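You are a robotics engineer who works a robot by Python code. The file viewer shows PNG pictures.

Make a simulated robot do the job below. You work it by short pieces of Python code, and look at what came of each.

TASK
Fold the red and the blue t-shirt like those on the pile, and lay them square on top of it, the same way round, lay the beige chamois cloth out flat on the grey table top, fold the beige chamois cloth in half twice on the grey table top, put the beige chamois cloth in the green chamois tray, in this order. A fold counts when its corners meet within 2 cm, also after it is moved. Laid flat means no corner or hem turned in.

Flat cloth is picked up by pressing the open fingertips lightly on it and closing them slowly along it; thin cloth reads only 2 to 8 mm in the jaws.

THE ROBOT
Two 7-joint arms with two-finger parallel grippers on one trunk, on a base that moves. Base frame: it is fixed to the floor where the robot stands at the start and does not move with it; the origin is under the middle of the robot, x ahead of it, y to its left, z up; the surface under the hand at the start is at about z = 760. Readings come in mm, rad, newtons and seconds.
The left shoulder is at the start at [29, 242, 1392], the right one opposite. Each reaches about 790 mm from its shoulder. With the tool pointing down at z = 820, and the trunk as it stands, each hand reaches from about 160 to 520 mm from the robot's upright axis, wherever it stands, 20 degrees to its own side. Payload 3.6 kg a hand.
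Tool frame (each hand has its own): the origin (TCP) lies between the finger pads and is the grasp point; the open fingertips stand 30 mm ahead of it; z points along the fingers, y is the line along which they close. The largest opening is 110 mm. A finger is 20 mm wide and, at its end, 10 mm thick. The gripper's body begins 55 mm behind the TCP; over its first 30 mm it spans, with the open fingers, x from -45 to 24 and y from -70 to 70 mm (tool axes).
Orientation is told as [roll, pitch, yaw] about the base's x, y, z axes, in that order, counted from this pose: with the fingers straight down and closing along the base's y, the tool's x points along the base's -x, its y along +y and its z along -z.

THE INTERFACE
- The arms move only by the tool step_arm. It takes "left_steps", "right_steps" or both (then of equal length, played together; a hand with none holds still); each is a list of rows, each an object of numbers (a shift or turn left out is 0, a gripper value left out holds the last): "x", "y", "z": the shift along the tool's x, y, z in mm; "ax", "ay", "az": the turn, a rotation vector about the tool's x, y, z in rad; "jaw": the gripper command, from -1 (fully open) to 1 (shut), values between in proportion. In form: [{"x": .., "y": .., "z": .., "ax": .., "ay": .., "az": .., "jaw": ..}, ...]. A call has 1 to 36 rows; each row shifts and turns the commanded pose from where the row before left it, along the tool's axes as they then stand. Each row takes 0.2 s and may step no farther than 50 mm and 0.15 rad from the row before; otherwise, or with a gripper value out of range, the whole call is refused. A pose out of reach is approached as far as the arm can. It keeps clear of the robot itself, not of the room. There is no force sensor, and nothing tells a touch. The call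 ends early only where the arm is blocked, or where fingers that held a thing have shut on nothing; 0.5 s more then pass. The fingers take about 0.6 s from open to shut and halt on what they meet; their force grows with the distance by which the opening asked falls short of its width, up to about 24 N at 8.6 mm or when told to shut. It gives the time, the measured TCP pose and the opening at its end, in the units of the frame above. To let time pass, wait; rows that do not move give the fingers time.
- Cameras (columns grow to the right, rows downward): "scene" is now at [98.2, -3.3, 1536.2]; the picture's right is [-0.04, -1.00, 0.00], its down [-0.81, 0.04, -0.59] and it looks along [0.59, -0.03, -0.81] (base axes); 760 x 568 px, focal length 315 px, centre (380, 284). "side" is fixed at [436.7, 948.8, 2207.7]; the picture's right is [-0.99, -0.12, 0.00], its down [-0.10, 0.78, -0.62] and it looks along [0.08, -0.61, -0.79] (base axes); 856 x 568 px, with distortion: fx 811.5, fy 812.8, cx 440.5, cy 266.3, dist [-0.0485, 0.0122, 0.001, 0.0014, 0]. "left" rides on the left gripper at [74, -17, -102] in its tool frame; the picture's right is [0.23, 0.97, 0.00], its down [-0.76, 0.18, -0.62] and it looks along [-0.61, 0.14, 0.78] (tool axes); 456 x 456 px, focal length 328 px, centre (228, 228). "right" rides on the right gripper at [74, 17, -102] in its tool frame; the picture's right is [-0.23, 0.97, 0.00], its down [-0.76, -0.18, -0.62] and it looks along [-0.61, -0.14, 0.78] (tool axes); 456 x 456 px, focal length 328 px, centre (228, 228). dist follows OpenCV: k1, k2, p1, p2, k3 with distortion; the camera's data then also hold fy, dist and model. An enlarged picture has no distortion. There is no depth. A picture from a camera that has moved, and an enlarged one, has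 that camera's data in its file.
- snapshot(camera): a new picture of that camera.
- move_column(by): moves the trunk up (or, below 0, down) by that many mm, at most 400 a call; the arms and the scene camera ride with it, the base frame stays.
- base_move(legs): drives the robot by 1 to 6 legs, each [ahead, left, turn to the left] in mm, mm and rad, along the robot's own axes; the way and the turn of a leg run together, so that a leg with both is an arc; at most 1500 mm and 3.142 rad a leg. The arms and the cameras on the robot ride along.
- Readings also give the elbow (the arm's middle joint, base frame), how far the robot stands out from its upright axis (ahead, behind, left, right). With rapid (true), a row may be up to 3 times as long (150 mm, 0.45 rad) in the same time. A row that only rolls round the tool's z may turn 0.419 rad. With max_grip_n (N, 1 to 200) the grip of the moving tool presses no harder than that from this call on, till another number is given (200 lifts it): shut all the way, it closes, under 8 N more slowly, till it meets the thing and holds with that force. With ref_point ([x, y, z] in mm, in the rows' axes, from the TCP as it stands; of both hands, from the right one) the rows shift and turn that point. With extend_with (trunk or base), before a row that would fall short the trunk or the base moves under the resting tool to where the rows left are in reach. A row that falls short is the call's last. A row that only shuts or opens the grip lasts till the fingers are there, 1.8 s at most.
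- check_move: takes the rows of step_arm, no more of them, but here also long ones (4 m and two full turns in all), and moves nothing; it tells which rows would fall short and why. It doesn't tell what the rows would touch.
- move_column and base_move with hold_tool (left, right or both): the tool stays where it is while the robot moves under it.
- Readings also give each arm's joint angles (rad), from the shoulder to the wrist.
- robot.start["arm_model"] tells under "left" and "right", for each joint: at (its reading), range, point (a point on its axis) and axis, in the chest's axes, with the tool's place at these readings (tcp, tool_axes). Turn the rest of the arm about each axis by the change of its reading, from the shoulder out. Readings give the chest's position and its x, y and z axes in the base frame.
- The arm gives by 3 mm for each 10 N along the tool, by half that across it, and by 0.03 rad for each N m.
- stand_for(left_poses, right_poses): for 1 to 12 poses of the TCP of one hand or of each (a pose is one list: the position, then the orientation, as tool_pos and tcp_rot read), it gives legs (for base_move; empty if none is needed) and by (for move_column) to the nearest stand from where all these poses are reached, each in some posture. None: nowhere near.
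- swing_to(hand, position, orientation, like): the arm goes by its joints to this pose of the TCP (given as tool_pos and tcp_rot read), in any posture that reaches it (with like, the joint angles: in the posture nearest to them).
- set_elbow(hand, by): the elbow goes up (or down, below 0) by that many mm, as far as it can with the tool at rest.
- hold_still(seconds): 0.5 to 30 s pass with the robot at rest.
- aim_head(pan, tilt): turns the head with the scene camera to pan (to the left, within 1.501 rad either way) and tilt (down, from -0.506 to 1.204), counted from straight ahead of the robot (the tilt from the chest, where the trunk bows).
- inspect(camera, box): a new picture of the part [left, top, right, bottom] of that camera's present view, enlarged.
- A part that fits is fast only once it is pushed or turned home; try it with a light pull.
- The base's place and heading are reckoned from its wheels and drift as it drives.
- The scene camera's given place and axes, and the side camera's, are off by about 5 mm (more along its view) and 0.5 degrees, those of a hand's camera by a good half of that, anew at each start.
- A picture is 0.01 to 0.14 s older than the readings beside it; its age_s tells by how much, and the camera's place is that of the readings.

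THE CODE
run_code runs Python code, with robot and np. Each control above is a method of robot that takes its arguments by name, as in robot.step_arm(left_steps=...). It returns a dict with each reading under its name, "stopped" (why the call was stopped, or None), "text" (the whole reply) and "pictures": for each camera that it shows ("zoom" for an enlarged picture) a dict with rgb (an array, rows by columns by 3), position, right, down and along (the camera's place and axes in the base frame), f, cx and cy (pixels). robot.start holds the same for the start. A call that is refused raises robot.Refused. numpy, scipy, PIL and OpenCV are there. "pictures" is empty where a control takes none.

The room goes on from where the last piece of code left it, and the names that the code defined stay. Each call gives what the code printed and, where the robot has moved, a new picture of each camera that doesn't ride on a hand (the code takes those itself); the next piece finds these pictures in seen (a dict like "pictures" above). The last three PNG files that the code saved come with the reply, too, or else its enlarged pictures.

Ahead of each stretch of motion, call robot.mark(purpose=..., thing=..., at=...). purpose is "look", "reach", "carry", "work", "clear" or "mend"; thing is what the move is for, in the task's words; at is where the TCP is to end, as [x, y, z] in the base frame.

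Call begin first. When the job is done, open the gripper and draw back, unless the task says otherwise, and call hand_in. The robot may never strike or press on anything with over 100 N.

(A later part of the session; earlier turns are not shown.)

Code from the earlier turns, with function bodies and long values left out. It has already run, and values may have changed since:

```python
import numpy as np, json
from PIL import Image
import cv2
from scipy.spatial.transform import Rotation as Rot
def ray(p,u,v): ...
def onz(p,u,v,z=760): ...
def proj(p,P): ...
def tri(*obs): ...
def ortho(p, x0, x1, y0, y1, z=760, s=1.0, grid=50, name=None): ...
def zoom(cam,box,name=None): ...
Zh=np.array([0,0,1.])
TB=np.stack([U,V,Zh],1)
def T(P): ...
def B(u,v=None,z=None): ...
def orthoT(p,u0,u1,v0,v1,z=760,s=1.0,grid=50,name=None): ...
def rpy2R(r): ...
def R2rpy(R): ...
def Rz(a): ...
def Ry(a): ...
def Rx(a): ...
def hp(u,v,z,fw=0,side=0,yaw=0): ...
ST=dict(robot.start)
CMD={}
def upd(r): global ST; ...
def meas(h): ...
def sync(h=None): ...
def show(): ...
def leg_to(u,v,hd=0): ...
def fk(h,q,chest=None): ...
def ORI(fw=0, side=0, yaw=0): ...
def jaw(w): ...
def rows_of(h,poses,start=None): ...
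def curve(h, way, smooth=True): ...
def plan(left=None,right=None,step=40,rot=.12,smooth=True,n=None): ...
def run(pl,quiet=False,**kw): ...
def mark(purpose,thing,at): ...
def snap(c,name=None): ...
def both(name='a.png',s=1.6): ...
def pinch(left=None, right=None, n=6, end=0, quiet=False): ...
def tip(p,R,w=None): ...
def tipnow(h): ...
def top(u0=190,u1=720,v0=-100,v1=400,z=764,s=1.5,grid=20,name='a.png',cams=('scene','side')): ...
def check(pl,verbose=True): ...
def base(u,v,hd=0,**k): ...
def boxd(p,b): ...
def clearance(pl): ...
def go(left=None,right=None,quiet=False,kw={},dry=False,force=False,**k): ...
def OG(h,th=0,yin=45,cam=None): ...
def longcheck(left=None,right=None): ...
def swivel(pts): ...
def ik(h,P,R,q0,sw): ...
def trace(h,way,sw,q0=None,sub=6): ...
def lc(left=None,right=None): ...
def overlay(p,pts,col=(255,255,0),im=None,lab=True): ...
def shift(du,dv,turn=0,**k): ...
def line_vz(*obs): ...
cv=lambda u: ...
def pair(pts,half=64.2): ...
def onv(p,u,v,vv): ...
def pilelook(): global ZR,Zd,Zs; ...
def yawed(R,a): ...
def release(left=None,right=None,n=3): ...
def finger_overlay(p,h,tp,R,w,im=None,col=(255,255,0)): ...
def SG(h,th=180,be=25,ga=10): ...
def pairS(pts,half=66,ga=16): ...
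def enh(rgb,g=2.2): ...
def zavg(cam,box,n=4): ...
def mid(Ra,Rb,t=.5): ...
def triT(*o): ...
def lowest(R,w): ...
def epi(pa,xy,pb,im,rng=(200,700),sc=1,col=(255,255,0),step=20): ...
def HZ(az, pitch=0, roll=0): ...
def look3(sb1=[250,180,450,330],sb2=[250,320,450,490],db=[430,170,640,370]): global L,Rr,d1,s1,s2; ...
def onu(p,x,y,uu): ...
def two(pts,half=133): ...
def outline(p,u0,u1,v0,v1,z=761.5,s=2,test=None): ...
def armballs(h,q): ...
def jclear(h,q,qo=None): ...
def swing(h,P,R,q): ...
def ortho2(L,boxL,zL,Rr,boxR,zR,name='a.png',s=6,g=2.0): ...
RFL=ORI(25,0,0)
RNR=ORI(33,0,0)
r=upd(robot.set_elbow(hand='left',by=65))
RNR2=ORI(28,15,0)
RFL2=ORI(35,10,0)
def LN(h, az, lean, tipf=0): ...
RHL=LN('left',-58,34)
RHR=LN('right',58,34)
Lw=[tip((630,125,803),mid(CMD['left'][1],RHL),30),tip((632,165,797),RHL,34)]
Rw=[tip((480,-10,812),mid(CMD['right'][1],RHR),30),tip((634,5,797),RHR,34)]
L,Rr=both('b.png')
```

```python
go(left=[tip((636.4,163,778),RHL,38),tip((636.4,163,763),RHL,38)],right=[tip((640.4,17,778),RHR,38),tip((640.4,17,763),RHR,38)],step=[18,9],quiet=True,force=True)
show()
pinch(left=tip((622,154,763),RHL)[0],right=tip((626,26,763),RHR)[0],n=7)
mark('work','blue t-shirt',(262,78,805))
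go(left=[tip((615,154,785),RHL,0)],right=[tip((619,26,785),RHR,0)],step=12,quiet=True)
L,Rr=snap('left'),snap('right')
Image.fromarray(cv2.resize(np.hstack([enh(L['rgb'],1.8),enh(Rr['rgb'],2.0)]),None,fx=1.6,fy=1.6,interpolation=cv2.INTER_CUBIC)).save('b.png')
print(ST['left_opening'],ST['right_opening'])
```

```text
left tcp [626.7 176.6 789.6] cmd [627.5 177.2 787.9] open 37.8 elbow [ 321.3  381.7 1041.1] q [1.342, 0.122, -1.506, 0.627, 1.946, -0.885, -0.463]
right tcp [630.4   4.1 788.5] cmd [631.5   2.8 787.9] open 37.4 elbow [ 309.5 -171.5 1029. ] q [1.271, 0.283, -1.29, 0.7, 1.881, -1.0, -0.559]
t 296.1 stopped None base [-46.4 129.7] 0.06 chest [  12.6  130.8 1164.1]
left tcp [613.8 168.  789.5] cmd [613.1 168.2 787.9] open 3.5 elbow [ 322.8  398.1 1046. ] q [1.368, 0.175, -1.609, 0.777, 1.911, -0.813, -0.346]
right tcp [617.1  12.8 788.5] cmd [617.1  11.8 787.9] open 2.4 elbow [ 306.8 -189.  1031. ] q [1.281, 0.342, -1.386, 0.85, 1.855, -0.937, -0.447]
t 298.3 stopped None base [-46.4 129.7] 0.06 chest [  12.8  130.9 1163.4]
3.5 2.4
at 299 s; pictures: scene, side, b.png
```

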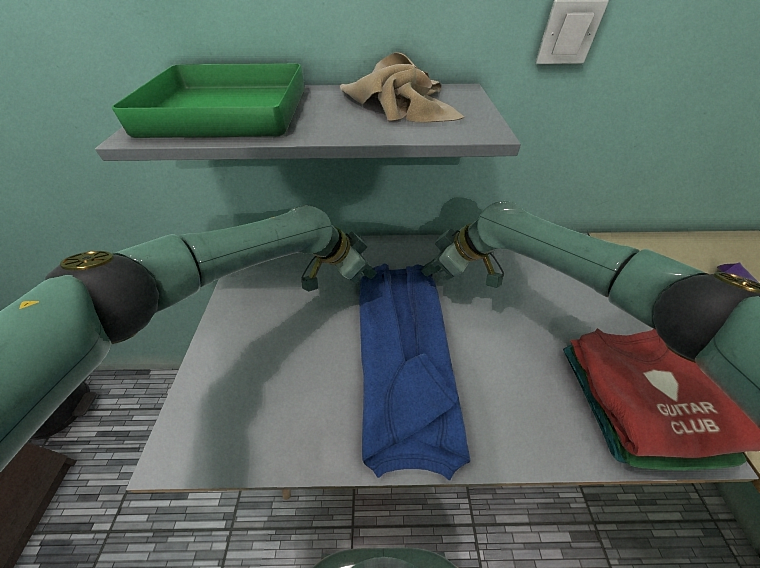

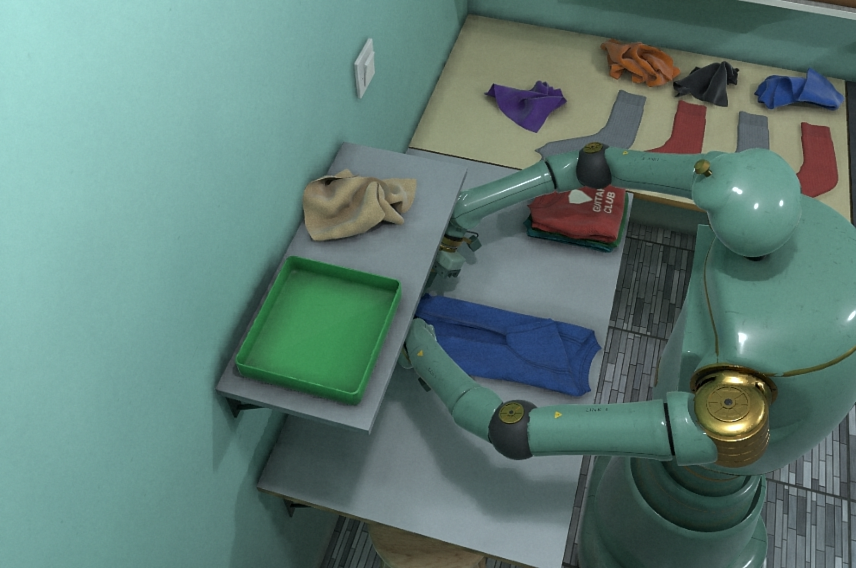

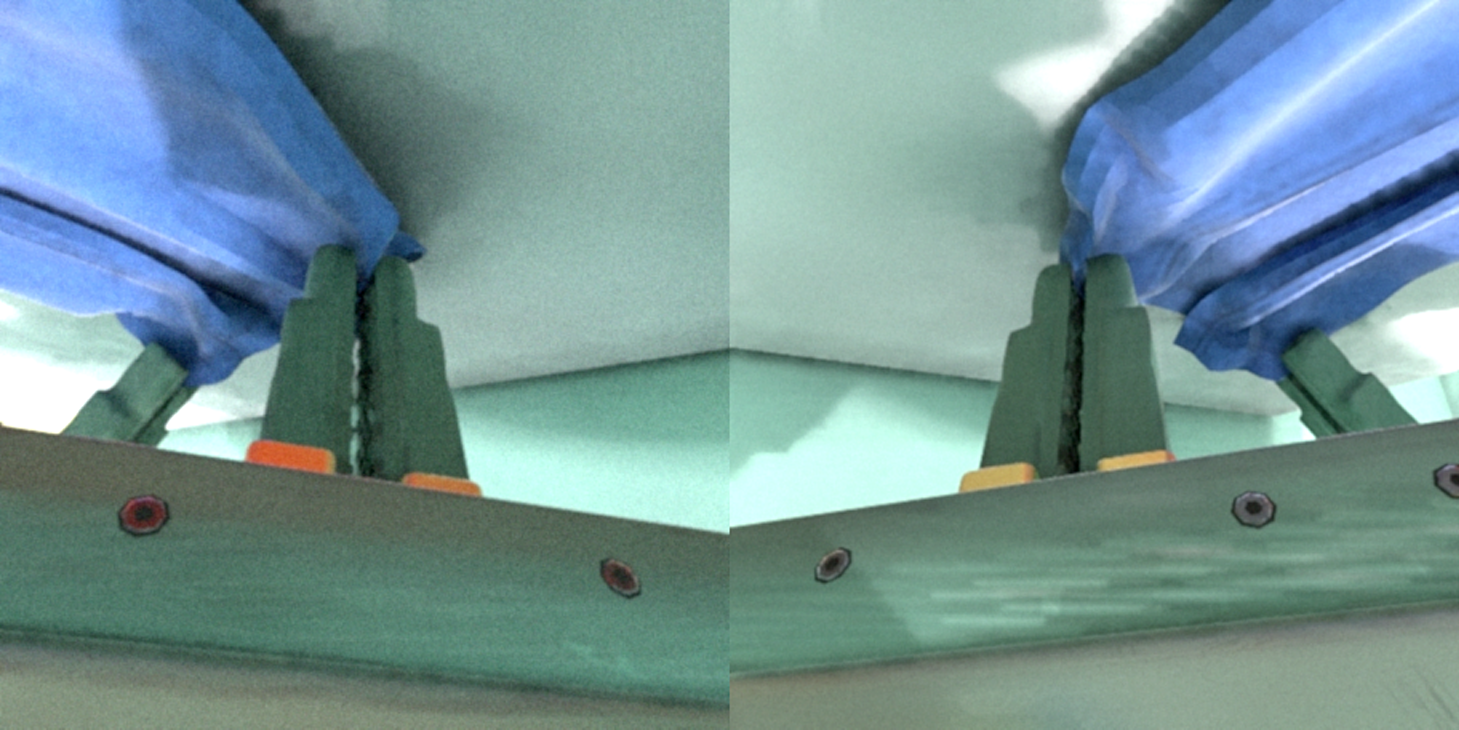

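```python
a1=zavg('left',[170,80,330,240]);a2=zavg('right',[160,40,320,200]);a3=zavg('right',[260,140,420,300]);a4=zavg('left',[40,140,200,300])
Image.fromarray(cv2.resize(np.vstack([np.hstack([enh(a1['rgb'],2.0),enh(a3['rgb'],2.0)]),np.hstack([enh(a4['rgb'],2.0),enh(a2['rgb'],2.0)])]),None,fx=1.4,fy=1.4,interpolation=cv2.INTER_CUBIC)).save('b.png')
s1=zavg('scene',[345,245,455,310],3);Image.fromarray(cv2.resize(enh(s1['rgb'],2.8),None,fx=1.6,fy=1.6,interpolation=cv2.INTER_CUBIC)).save('a.png')
```

```text
at 299 s; pictures: b.png, a.png
```

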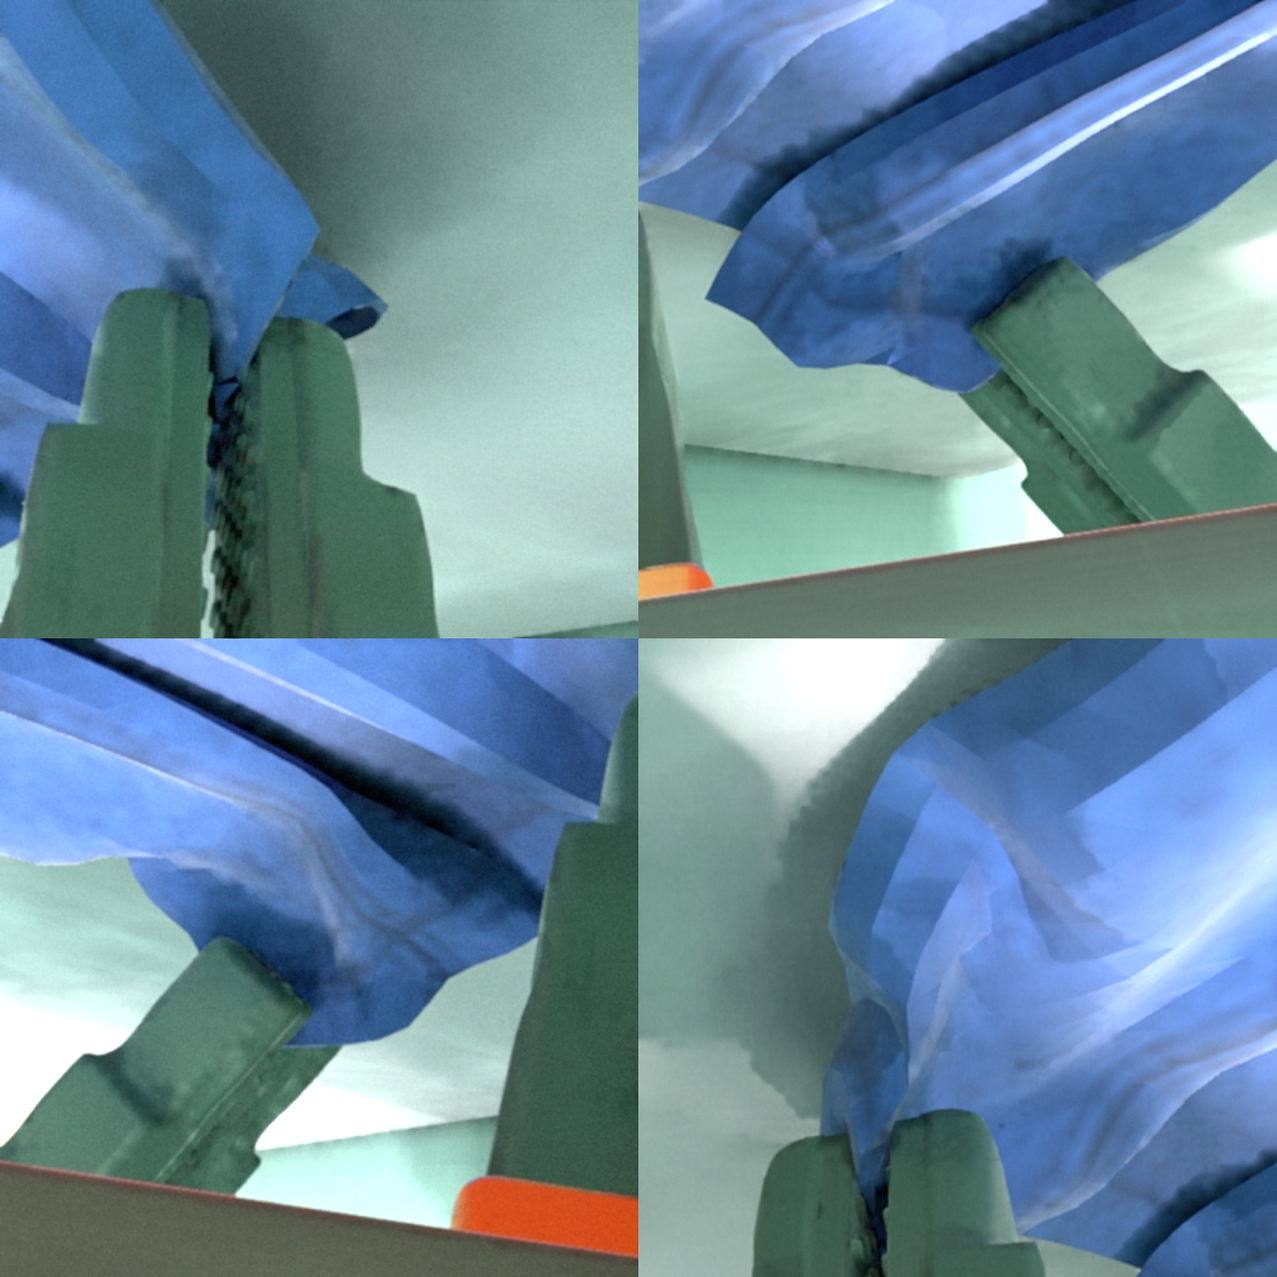

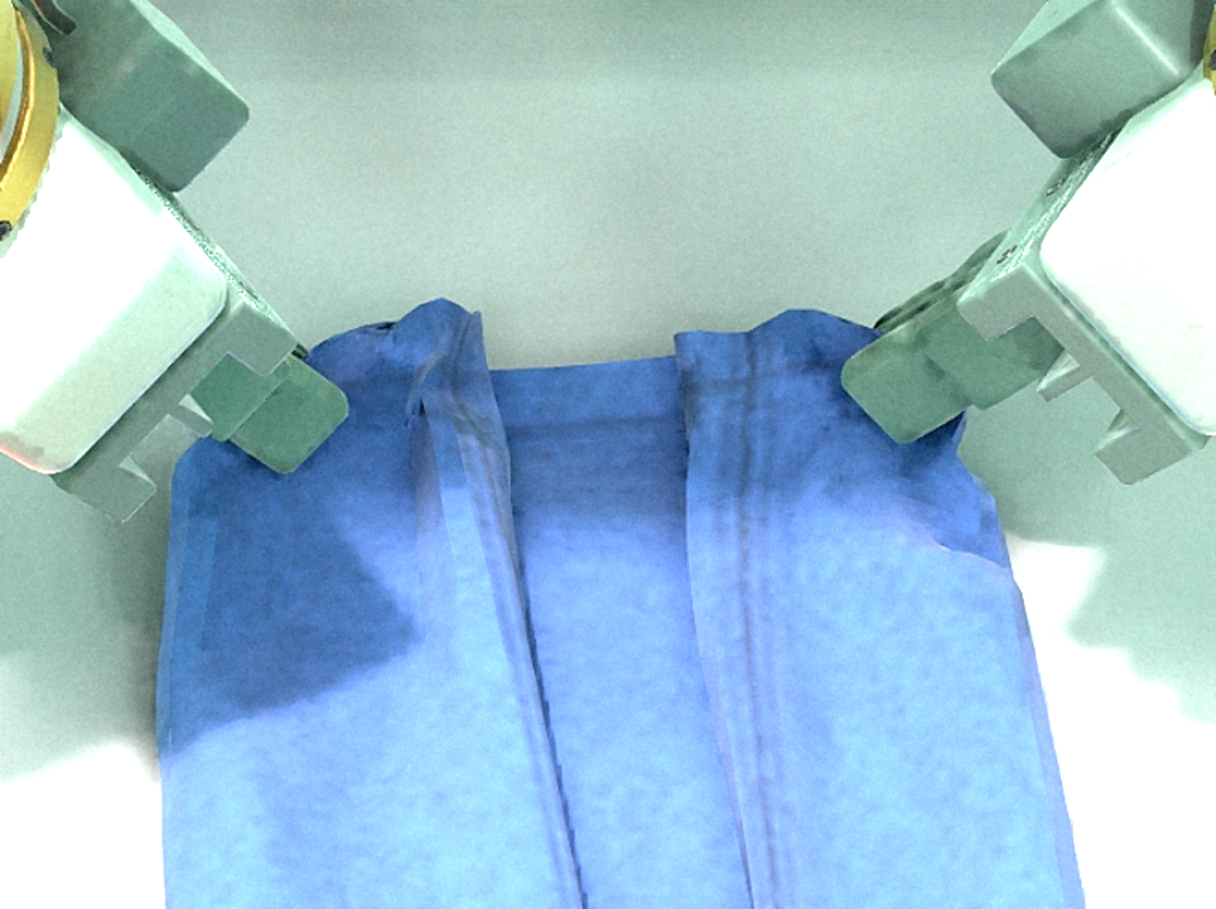

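```python
def HF(h,t):
    s=1 if h=='left' else -1
    az=-s*(58+(112-58)*t);lean=34+(25-34)*t;R=HZ(az,-(90-lean),0)
    ax=np.cross(Zh,R[:,1]*s);ax/=np.linalg.norm(ax)      # level ridge axis
    a=np.radians(15*min(1,t*1.3))
    Rt=Rot.from_rotvec(ax*a).as_matrix()@R
    if (Rt[:,2]@TB)[0]<(R[:,2]@TB)[0]: Rt=Rot.from_rotvec(-ax*a).as_matrix()@R
    return Rt
print((HF('left',1).T@TB).round(2),(HF('right',1).T@TB).round(2))
def hf(pts):
    Lw=[];Rw=[]
    for u,z,t in pts:
        k=(620-u)/(620-262)
        Lw.append(tip((u-2*(1-k),154+(137-154)*k,z),HF('left',t),0));Rw.append(tip((u+2*(1-k),26+(18-26)*k,z),HF('right',t),0))
    return Lw,Rw
P1=[(590,812,.05),(540,850,.2),(445,890,.5)];P2=[(355,865,.78),(300,825,.95),(272,790,1)]
print(lc(*hf(P1+P2)))
Lw,Rw=hf(P1);go(left=Lw,right=Rw,step=26)
L,Rr=snap('left'),snap('right')
Image.fromarray(cv2.resize(np.hstack([enh(L['rgb'],1.6),enh(Rr['rgb'],1.8)]),None,fx=1.6,fy=1.6,interpolation=cv2.INTER_CUBIC)).save('b.png')
s1=zavg('scene',[320,250,520,400],2);Image.fromarray(cv2.resize(enh(s1['rgb'],2.2),None,fx=1.4,fy=1.4,interpolation=cv2.INTER_CUBIC)).save('a.png')
```

```text
[[ 0.44  0.8  -0.41]
 [ 0.9  -0.36  0.26]
 [ 0.06 -0.48 -0.88]] [[ 0.44 -0.8  -0.41]
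 [-0.9  -0.36 -0.26]
 [ 0.06  0.48 -0.88]]
every row is in reach
left tcp [438.6 159.7 915.7] cmd [438.3 160.  915.7] open 3.5 elbow [ 308.7  518.2 1140.9] q [1.688, 0.574, -1.777, 1.897, 1.604, -0.969, 0.122]
right tcp [439.8   9.1 915.7] cmd [440.3   7.8 915.7] open 2.4 elbow [ 250.  -327.2 1097. ] q [1.438, 0.852, -1.468, 1.965, 1.712, -1.162, -0.122]
t 301.9 stopped None base [-46.4 129.7] 0.06 chest [  13.   130.8 1164.5]
at 302 s; pictures: scene, side, b.png, a.png
```

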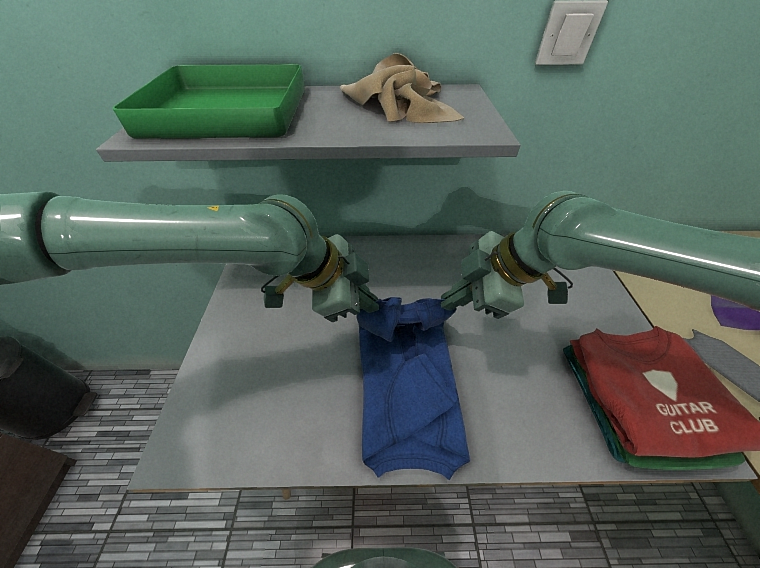

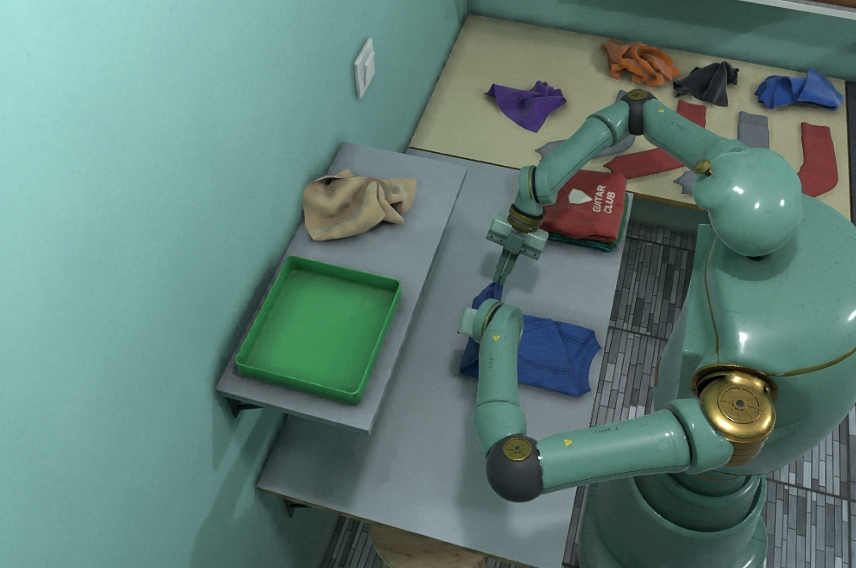

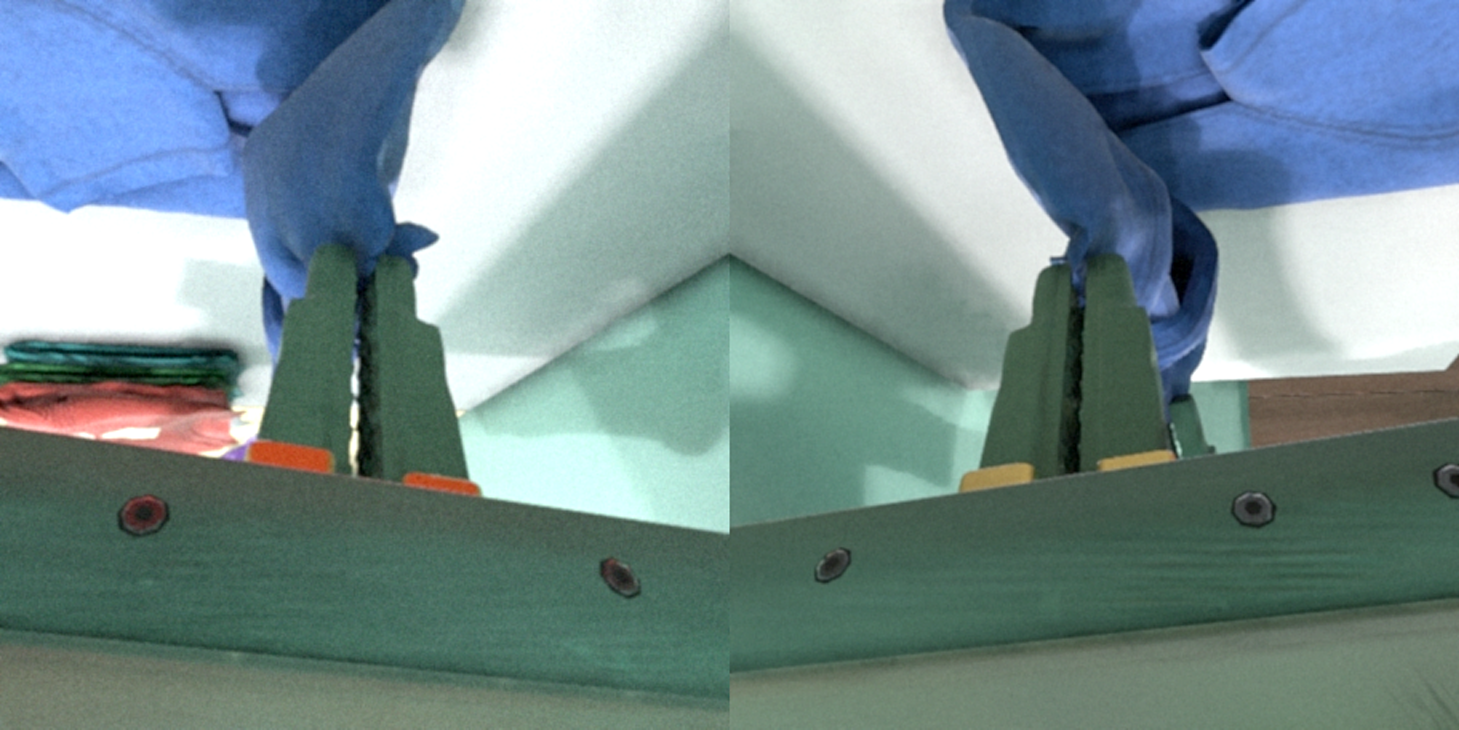

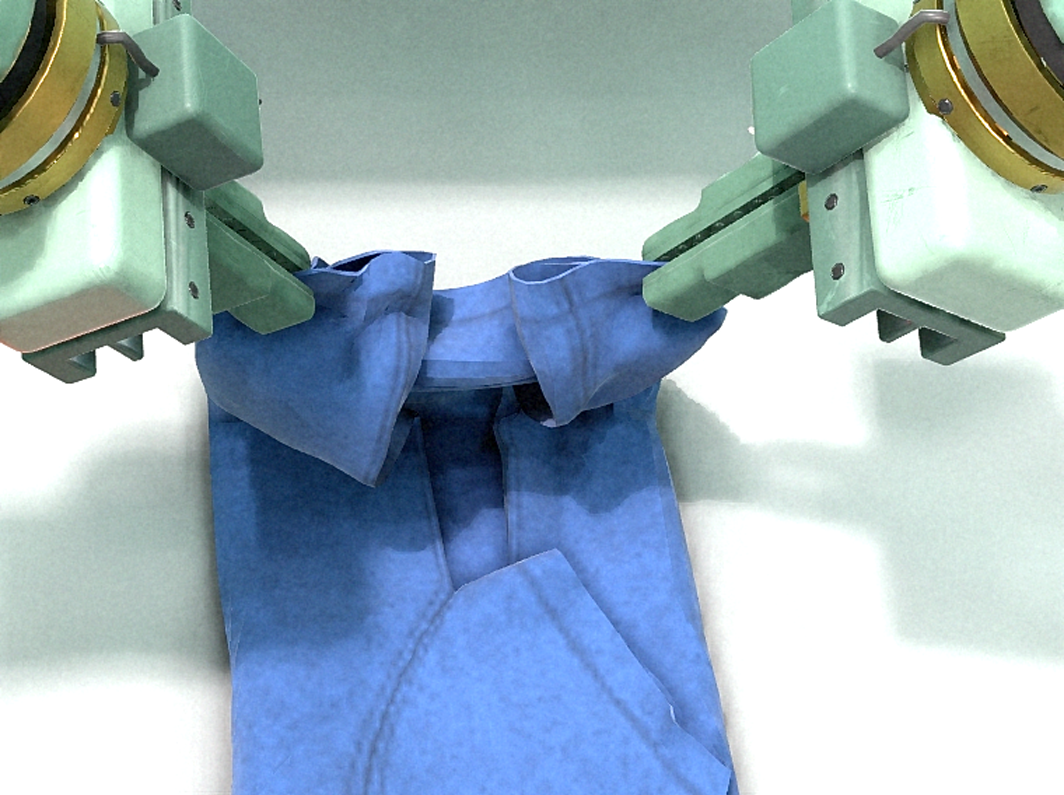

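```python
shift(-85,0)
print(tipnow('left'),tipnow('right'))
def HE(h,tp,az=100,lean=30):
    s=1 if h=='left' else -1
    return TB@Ry(-tp)@TB.T@HZ(-s*az,-(90-lean),0)
print((HE('left',45).T@TB).round(2))
def he(pts):
    return [tip((u-1,vl,z),HE('left',t),0) for u,vl,vr,z,t in pts],[tip((u+1,vr,z),HE('right',t),0) for u,vl,vr,z,t in pts]
Lw,Rw=he([(325,144,15,862,30),(292,142,14,825,44),(276,141,14,800,48)])
go(left=Lw,right=Rw,step=22)
s1=zavg('scene',[300,300,540,480],2);Image.fromarray(cv2.resize(enh(s1['rgb'],2.0),None,fx=1.4,fy=1.4,interpolation=cv2.INTER_CUBIC)).save('a.png')
L,Rr=snap('left'),snap('right')
Image.fromarray(cv2.resize(np.hstack([enh(L['rgb'],1.6),enh(Rr['rgb'],1.8)]),None,fx=1.6,fy=1.6,interpolation=cv2.INTER_CUBIC)).save('b.png')
ortho2(L,(255,140),765,Rr,(255,15),765,name='c.png')
```

```text
left tcp [353.3 159.7 916.4] cmd [353.3 159.7 916.4] open 3.5 elbow [ 224.8  517.7 1141. ] q [1.689, 0.574, -1.777, 1.899, 1.604, -0.969, 0.124]
right tcp [355.    8.1 916.4] cmd [355.    8.1 916.4] open 2.4 elbow [ 164.  -326.9 1096.9] q [1.438, 0.855, -1.468, 1.965, 1.716, -1.162, -0.124]
t 303.3 stopped None base [-131.8  132.6] -0.12 chest [ -72.3  130.8 1164.4]
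[359.1 145.3 890.7] [360.7  22.5 890.7]
[[ 0.46  0.85 -0.25]
 [ 0.7  -0.17  0.7 ]
 [ 0.55 -0.49 -0.67]]
left tcp [257.7 156.2 818.7] cmd [257.4 155.8 819.3] open 3.5 elbow [ 172.1  530.  1009.8] q [1.176, 0.618, -1.864, 2.217, 0.304, -1.241, 0.417]
right tcp [259.7  -1.2 819. ] cmd [ 2.594e+02 -8.000e-01  8.193e+02] open 2.4 elbow [  61.3 -362.  1012. ] q [0.803, 1.021, -1.449, 2.302, 0.288, -0.888, -0.059]
t 305.5 stopped None base [-131.8  132.6] -0.12 chest [ -71.6  130.9 1164.6]
at 306 s; pictures: scene, side, a.png, b.png, c.png
```

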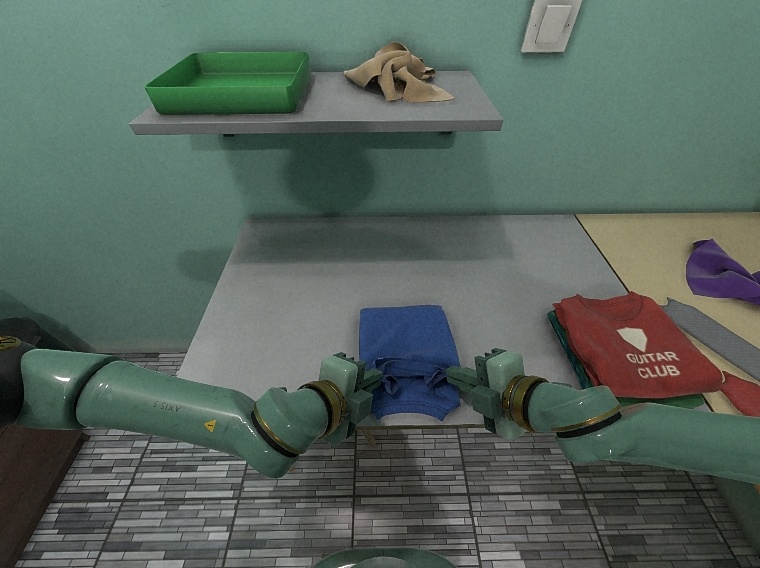

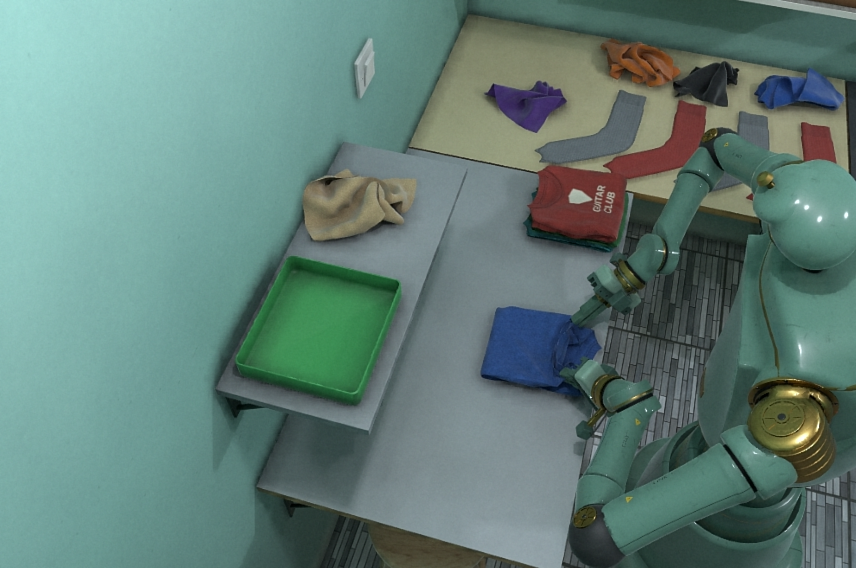

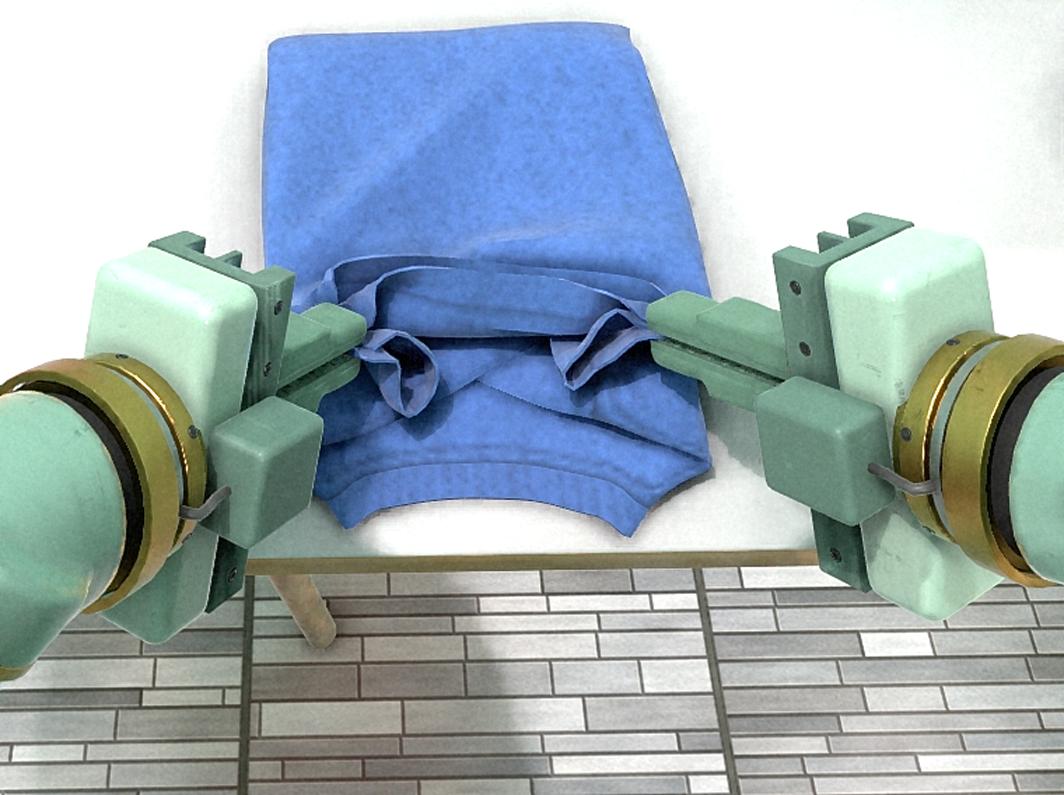

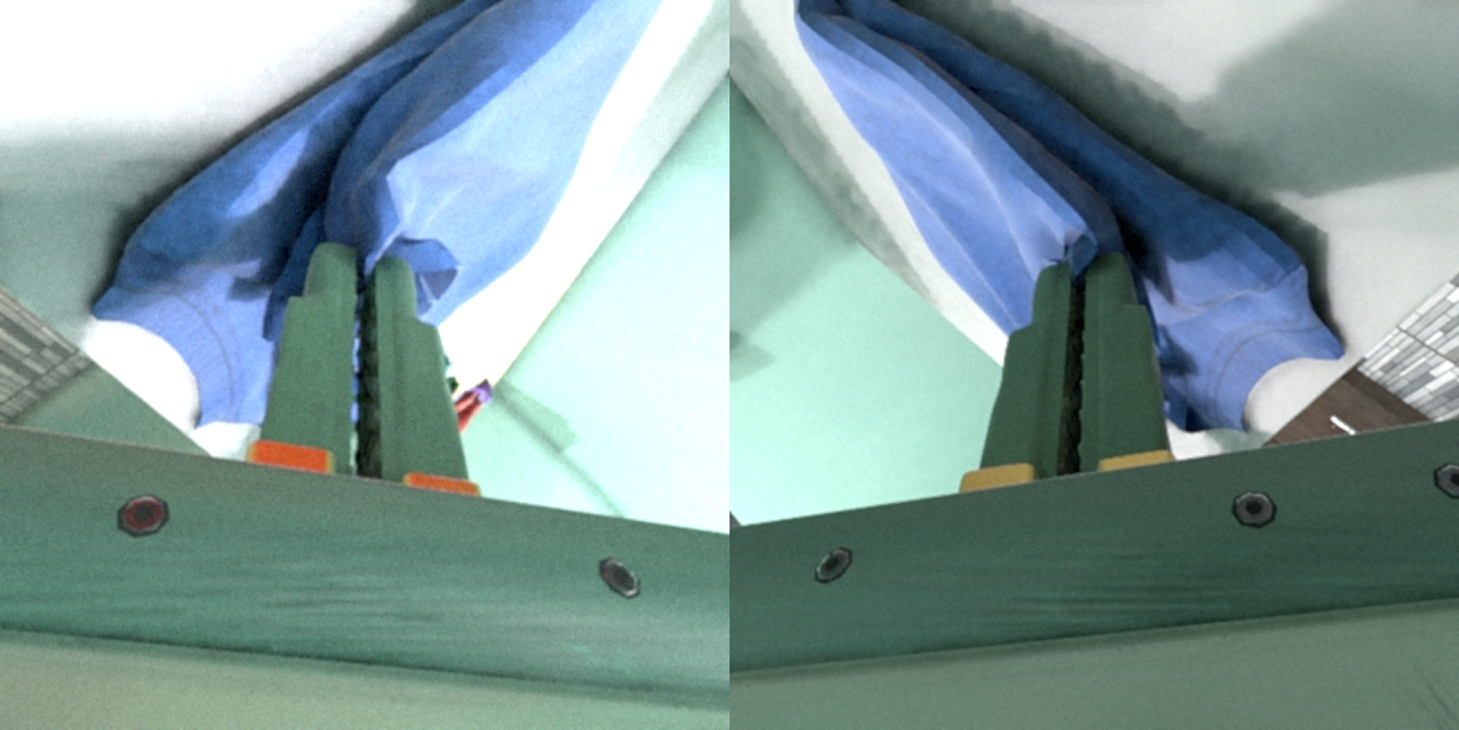

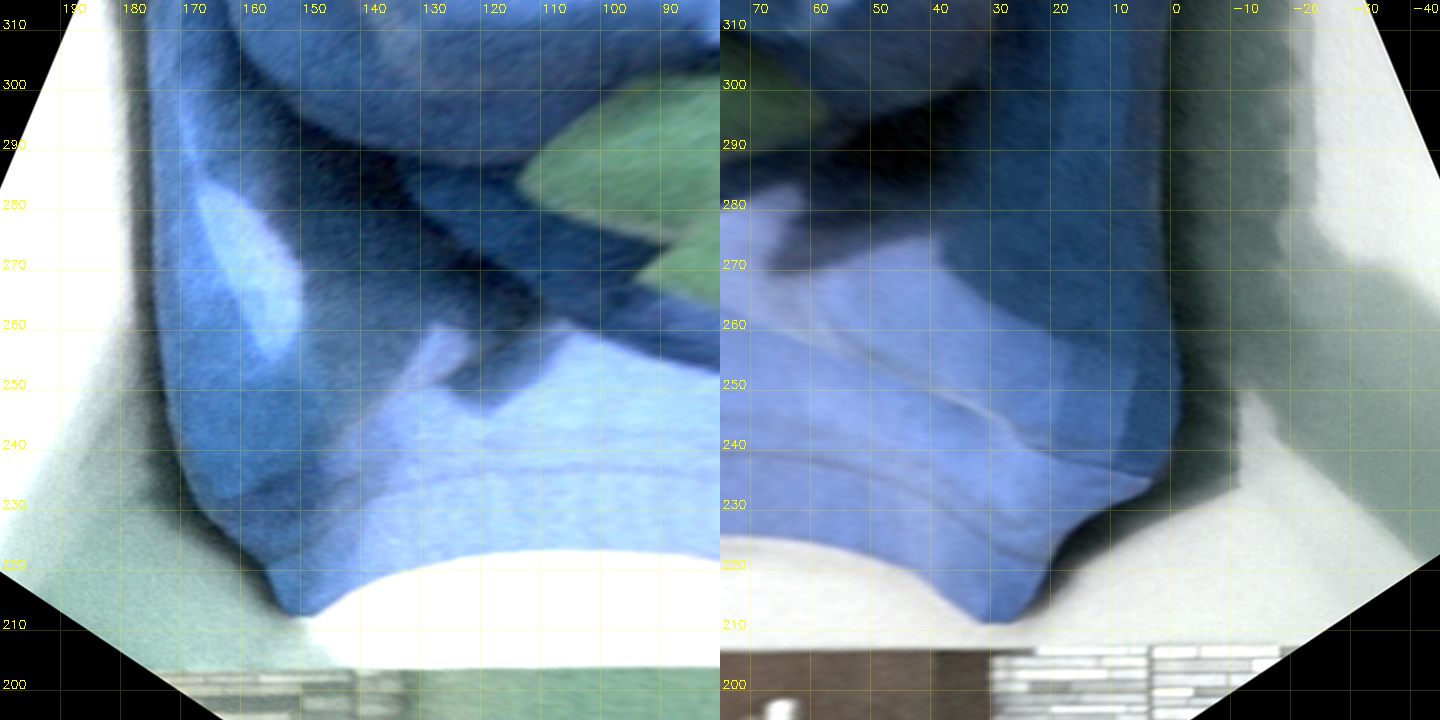

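```python
ps=top(190,480,-50,220,s=2.6,grid=20,z=768)
print(outline(ps[0],190,480,-50,220,z=768))
```

```text
[(451, -4), (455, 25), (449, 86), (447, 156), (442, 171), (385, 172), (323, 168), (320, 156), (302, 157), (306, 140), (298, 125), (290, 126), (284, 134), (280, 128), (274, 129), (266, 142), (259, 146), (251, 142), (228, 146), (214, 134), (222, 120), (226, 81), (223, 54), (218, 38), (211, 27), (225, 14), (237, -8), (272, -8), (284, 15), (288, 14), (290, 1), (294, 8), (306, 6), (312, -6), (308, -20), (366, -17)]
at 306 s; pictures: a.png
```

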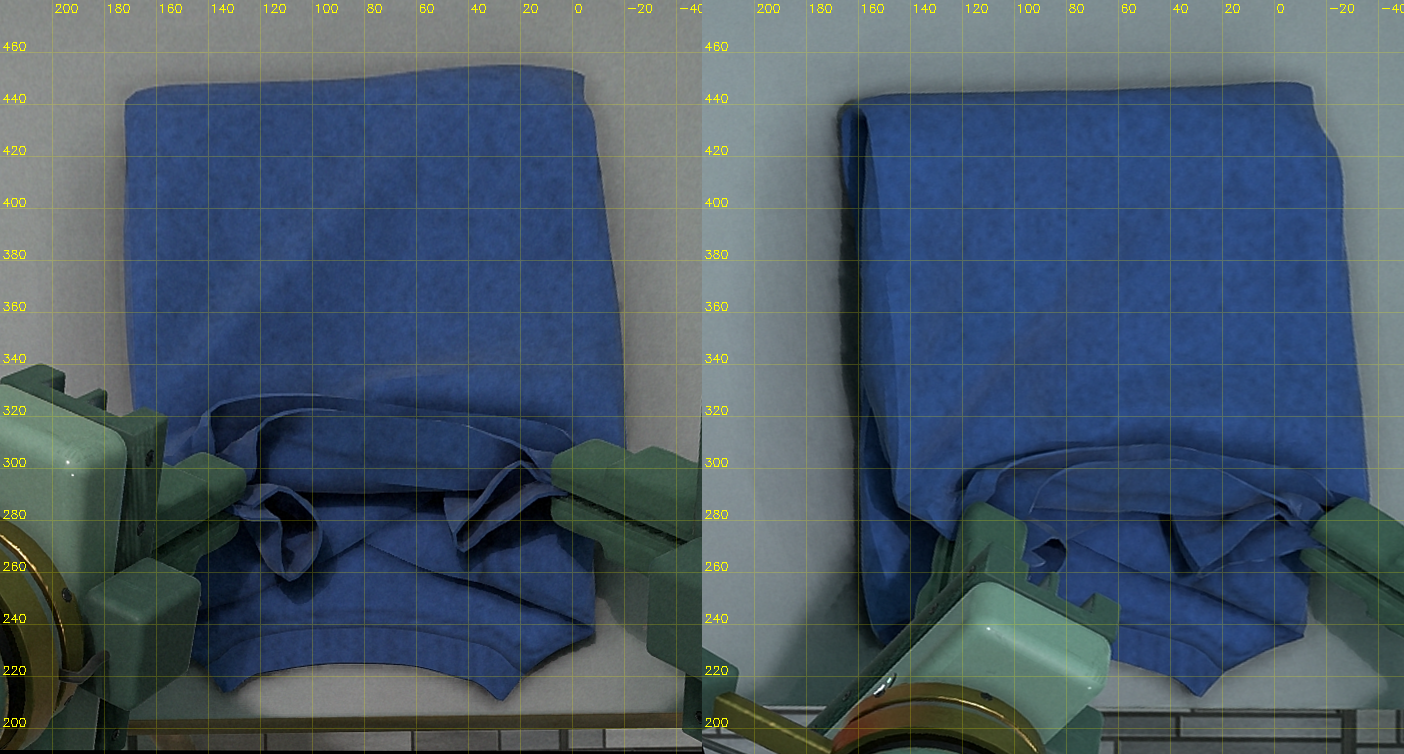

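```python
Lw=[tip((268,153,803),HE('left',52,100,36),0),tip((260,155,792),HE('left',54,100,38),0)]
Rw=[tip((267,11,803),HE('right',52,100,36),0),tip((257,10,792),HE('right',54,100,38),0)]
go(left=Lw,right=Rw,step=8)
ps=top(190,480,-50,220,s=2.6,grid=20,z=768)
```

```text
left tcp [243.6 173.2 807.9] cmd [242.8 173.2 808.5] open 3.5 elbow [ 147.4  560.3 1011.1] q [1.134, 0.731, -1.934, 2.211, -0.04, -0.993, 0.412]
right tcp [240.5  -7.9 807.7] cmd [239.8  -8.2 808.5] open 2.4 elbow [  31.8 -374.5 1016.1] q [0.668, 1.094, -1.414, 2.258, -0.035, -0.579, -0.068]
t 306.9 stopped None base [-131.8  132.6] -0.12 chest [ -71.8  130.9 1164.9]
at 307 s; pictures: scene, side, a.png
```

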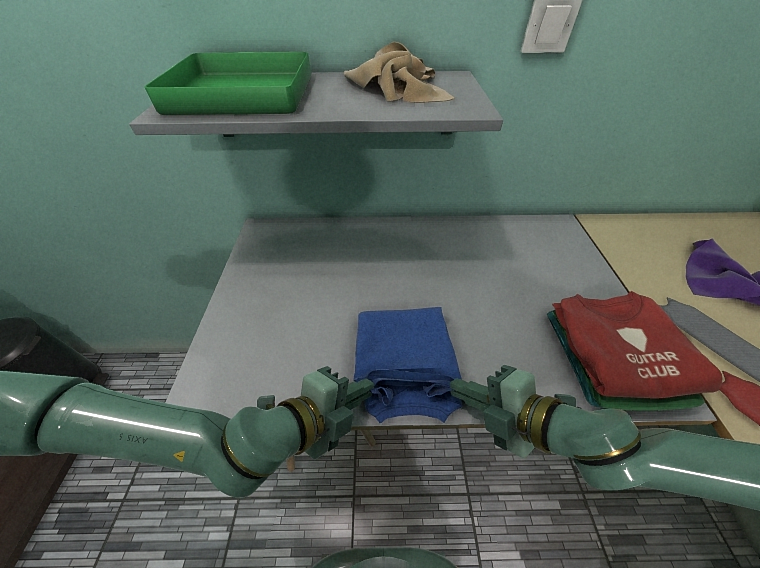

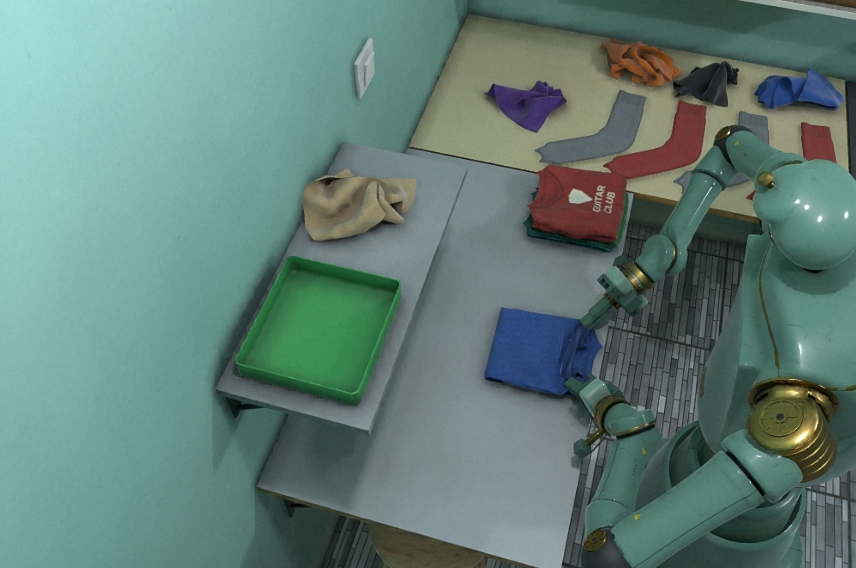

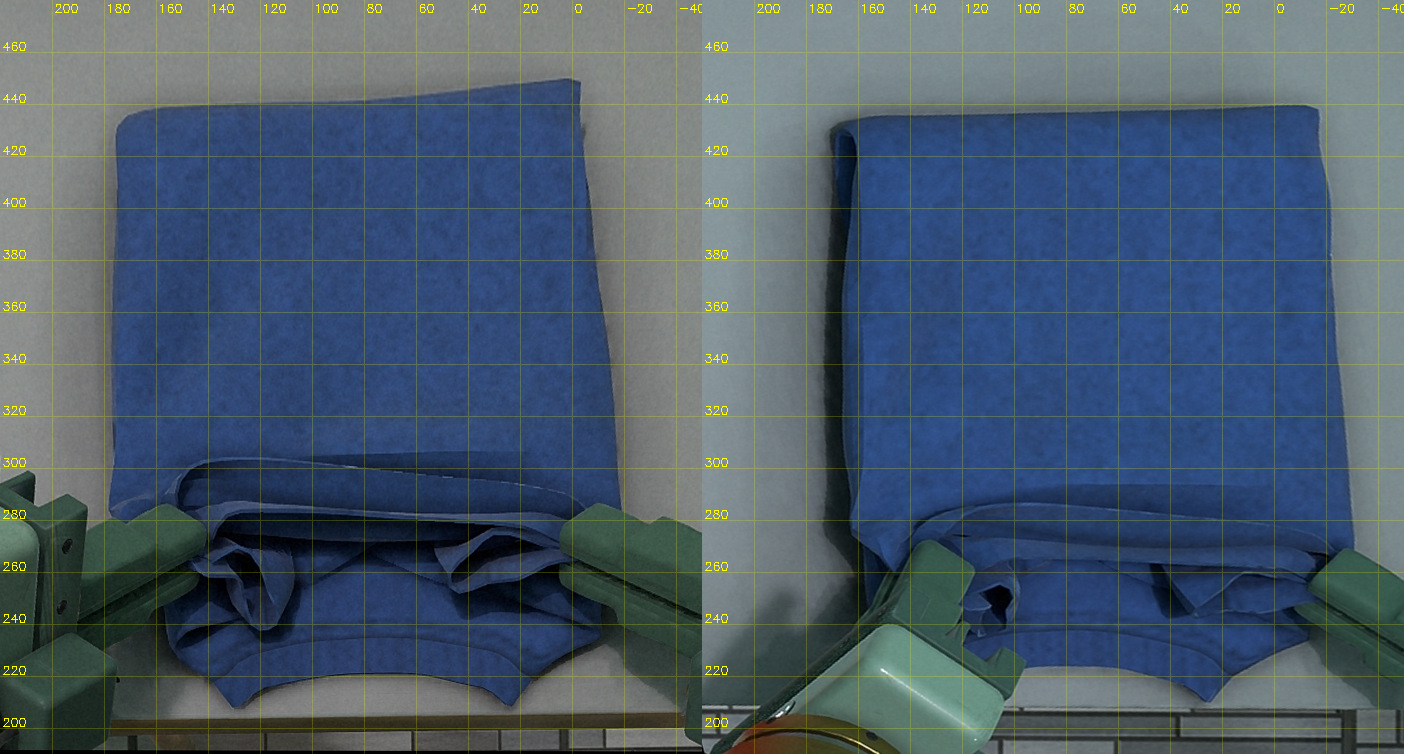

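```python
mark('clear','blue t-shirt',(215,78,830))
Lw=[tip((257,153,790),HE('left',35,97,30),26),tip((252,143,783),HE('left',10,92,18),30),tip((232,138,780),HE('left',3,90,15),30),tip((208,138,780),HE('left',3,90,15),30),tip((200,145,805),HE('left',3,90,18),30)]
Rw=[tip((253,12,790),HE('right',35,97,30),26),tip((248,20,783),HE('right',10,92,18),30),tip((230,24,780),HE('right',3,90,15),30),tip((208,24,780),HE('right',3,90,15),30),tip((200,17,805),HE('right',3,90,18),30)]
go(left=Lw,right=Rw,step=12)
ps=top(190,480,-50,220,s=2.6,grid=20,z=768)
L,Rr=snap('left'),snap('right')
Image.fromarray(cv2.resize(np.hstack([enh(L['rgb'],1.6),enh(Rr['rgb'],1.8)]),None,fx=1.6,fy=1.6,interpolation=cv2.INTER_CUBIC)).save('b.png')
```

```text
left tcp [198.6 154.1 833.3] cmd [198.5 154.3 833.5] open 29.4 elbow [ 225.5  491.5 1081.1] q [1.485, 0.48, -1.869, 2.201, 1.363, -1.288, 0.625]
right tcp [198.8   7.7 833. ] cmd [198.5   7.7 833.5] open 29.4 elbow [ 134.5 -333.6 1045.1] q [1.183, 0.881, -1.562, 2.339, 1.407, -1.422, 0.304]
t 310.1 stopped None base [-131.8  132.6] -0.12 chest [ -71.5  130.8 1164.6]
at 310 s; pictures: scene, side, a.png, b.png
```

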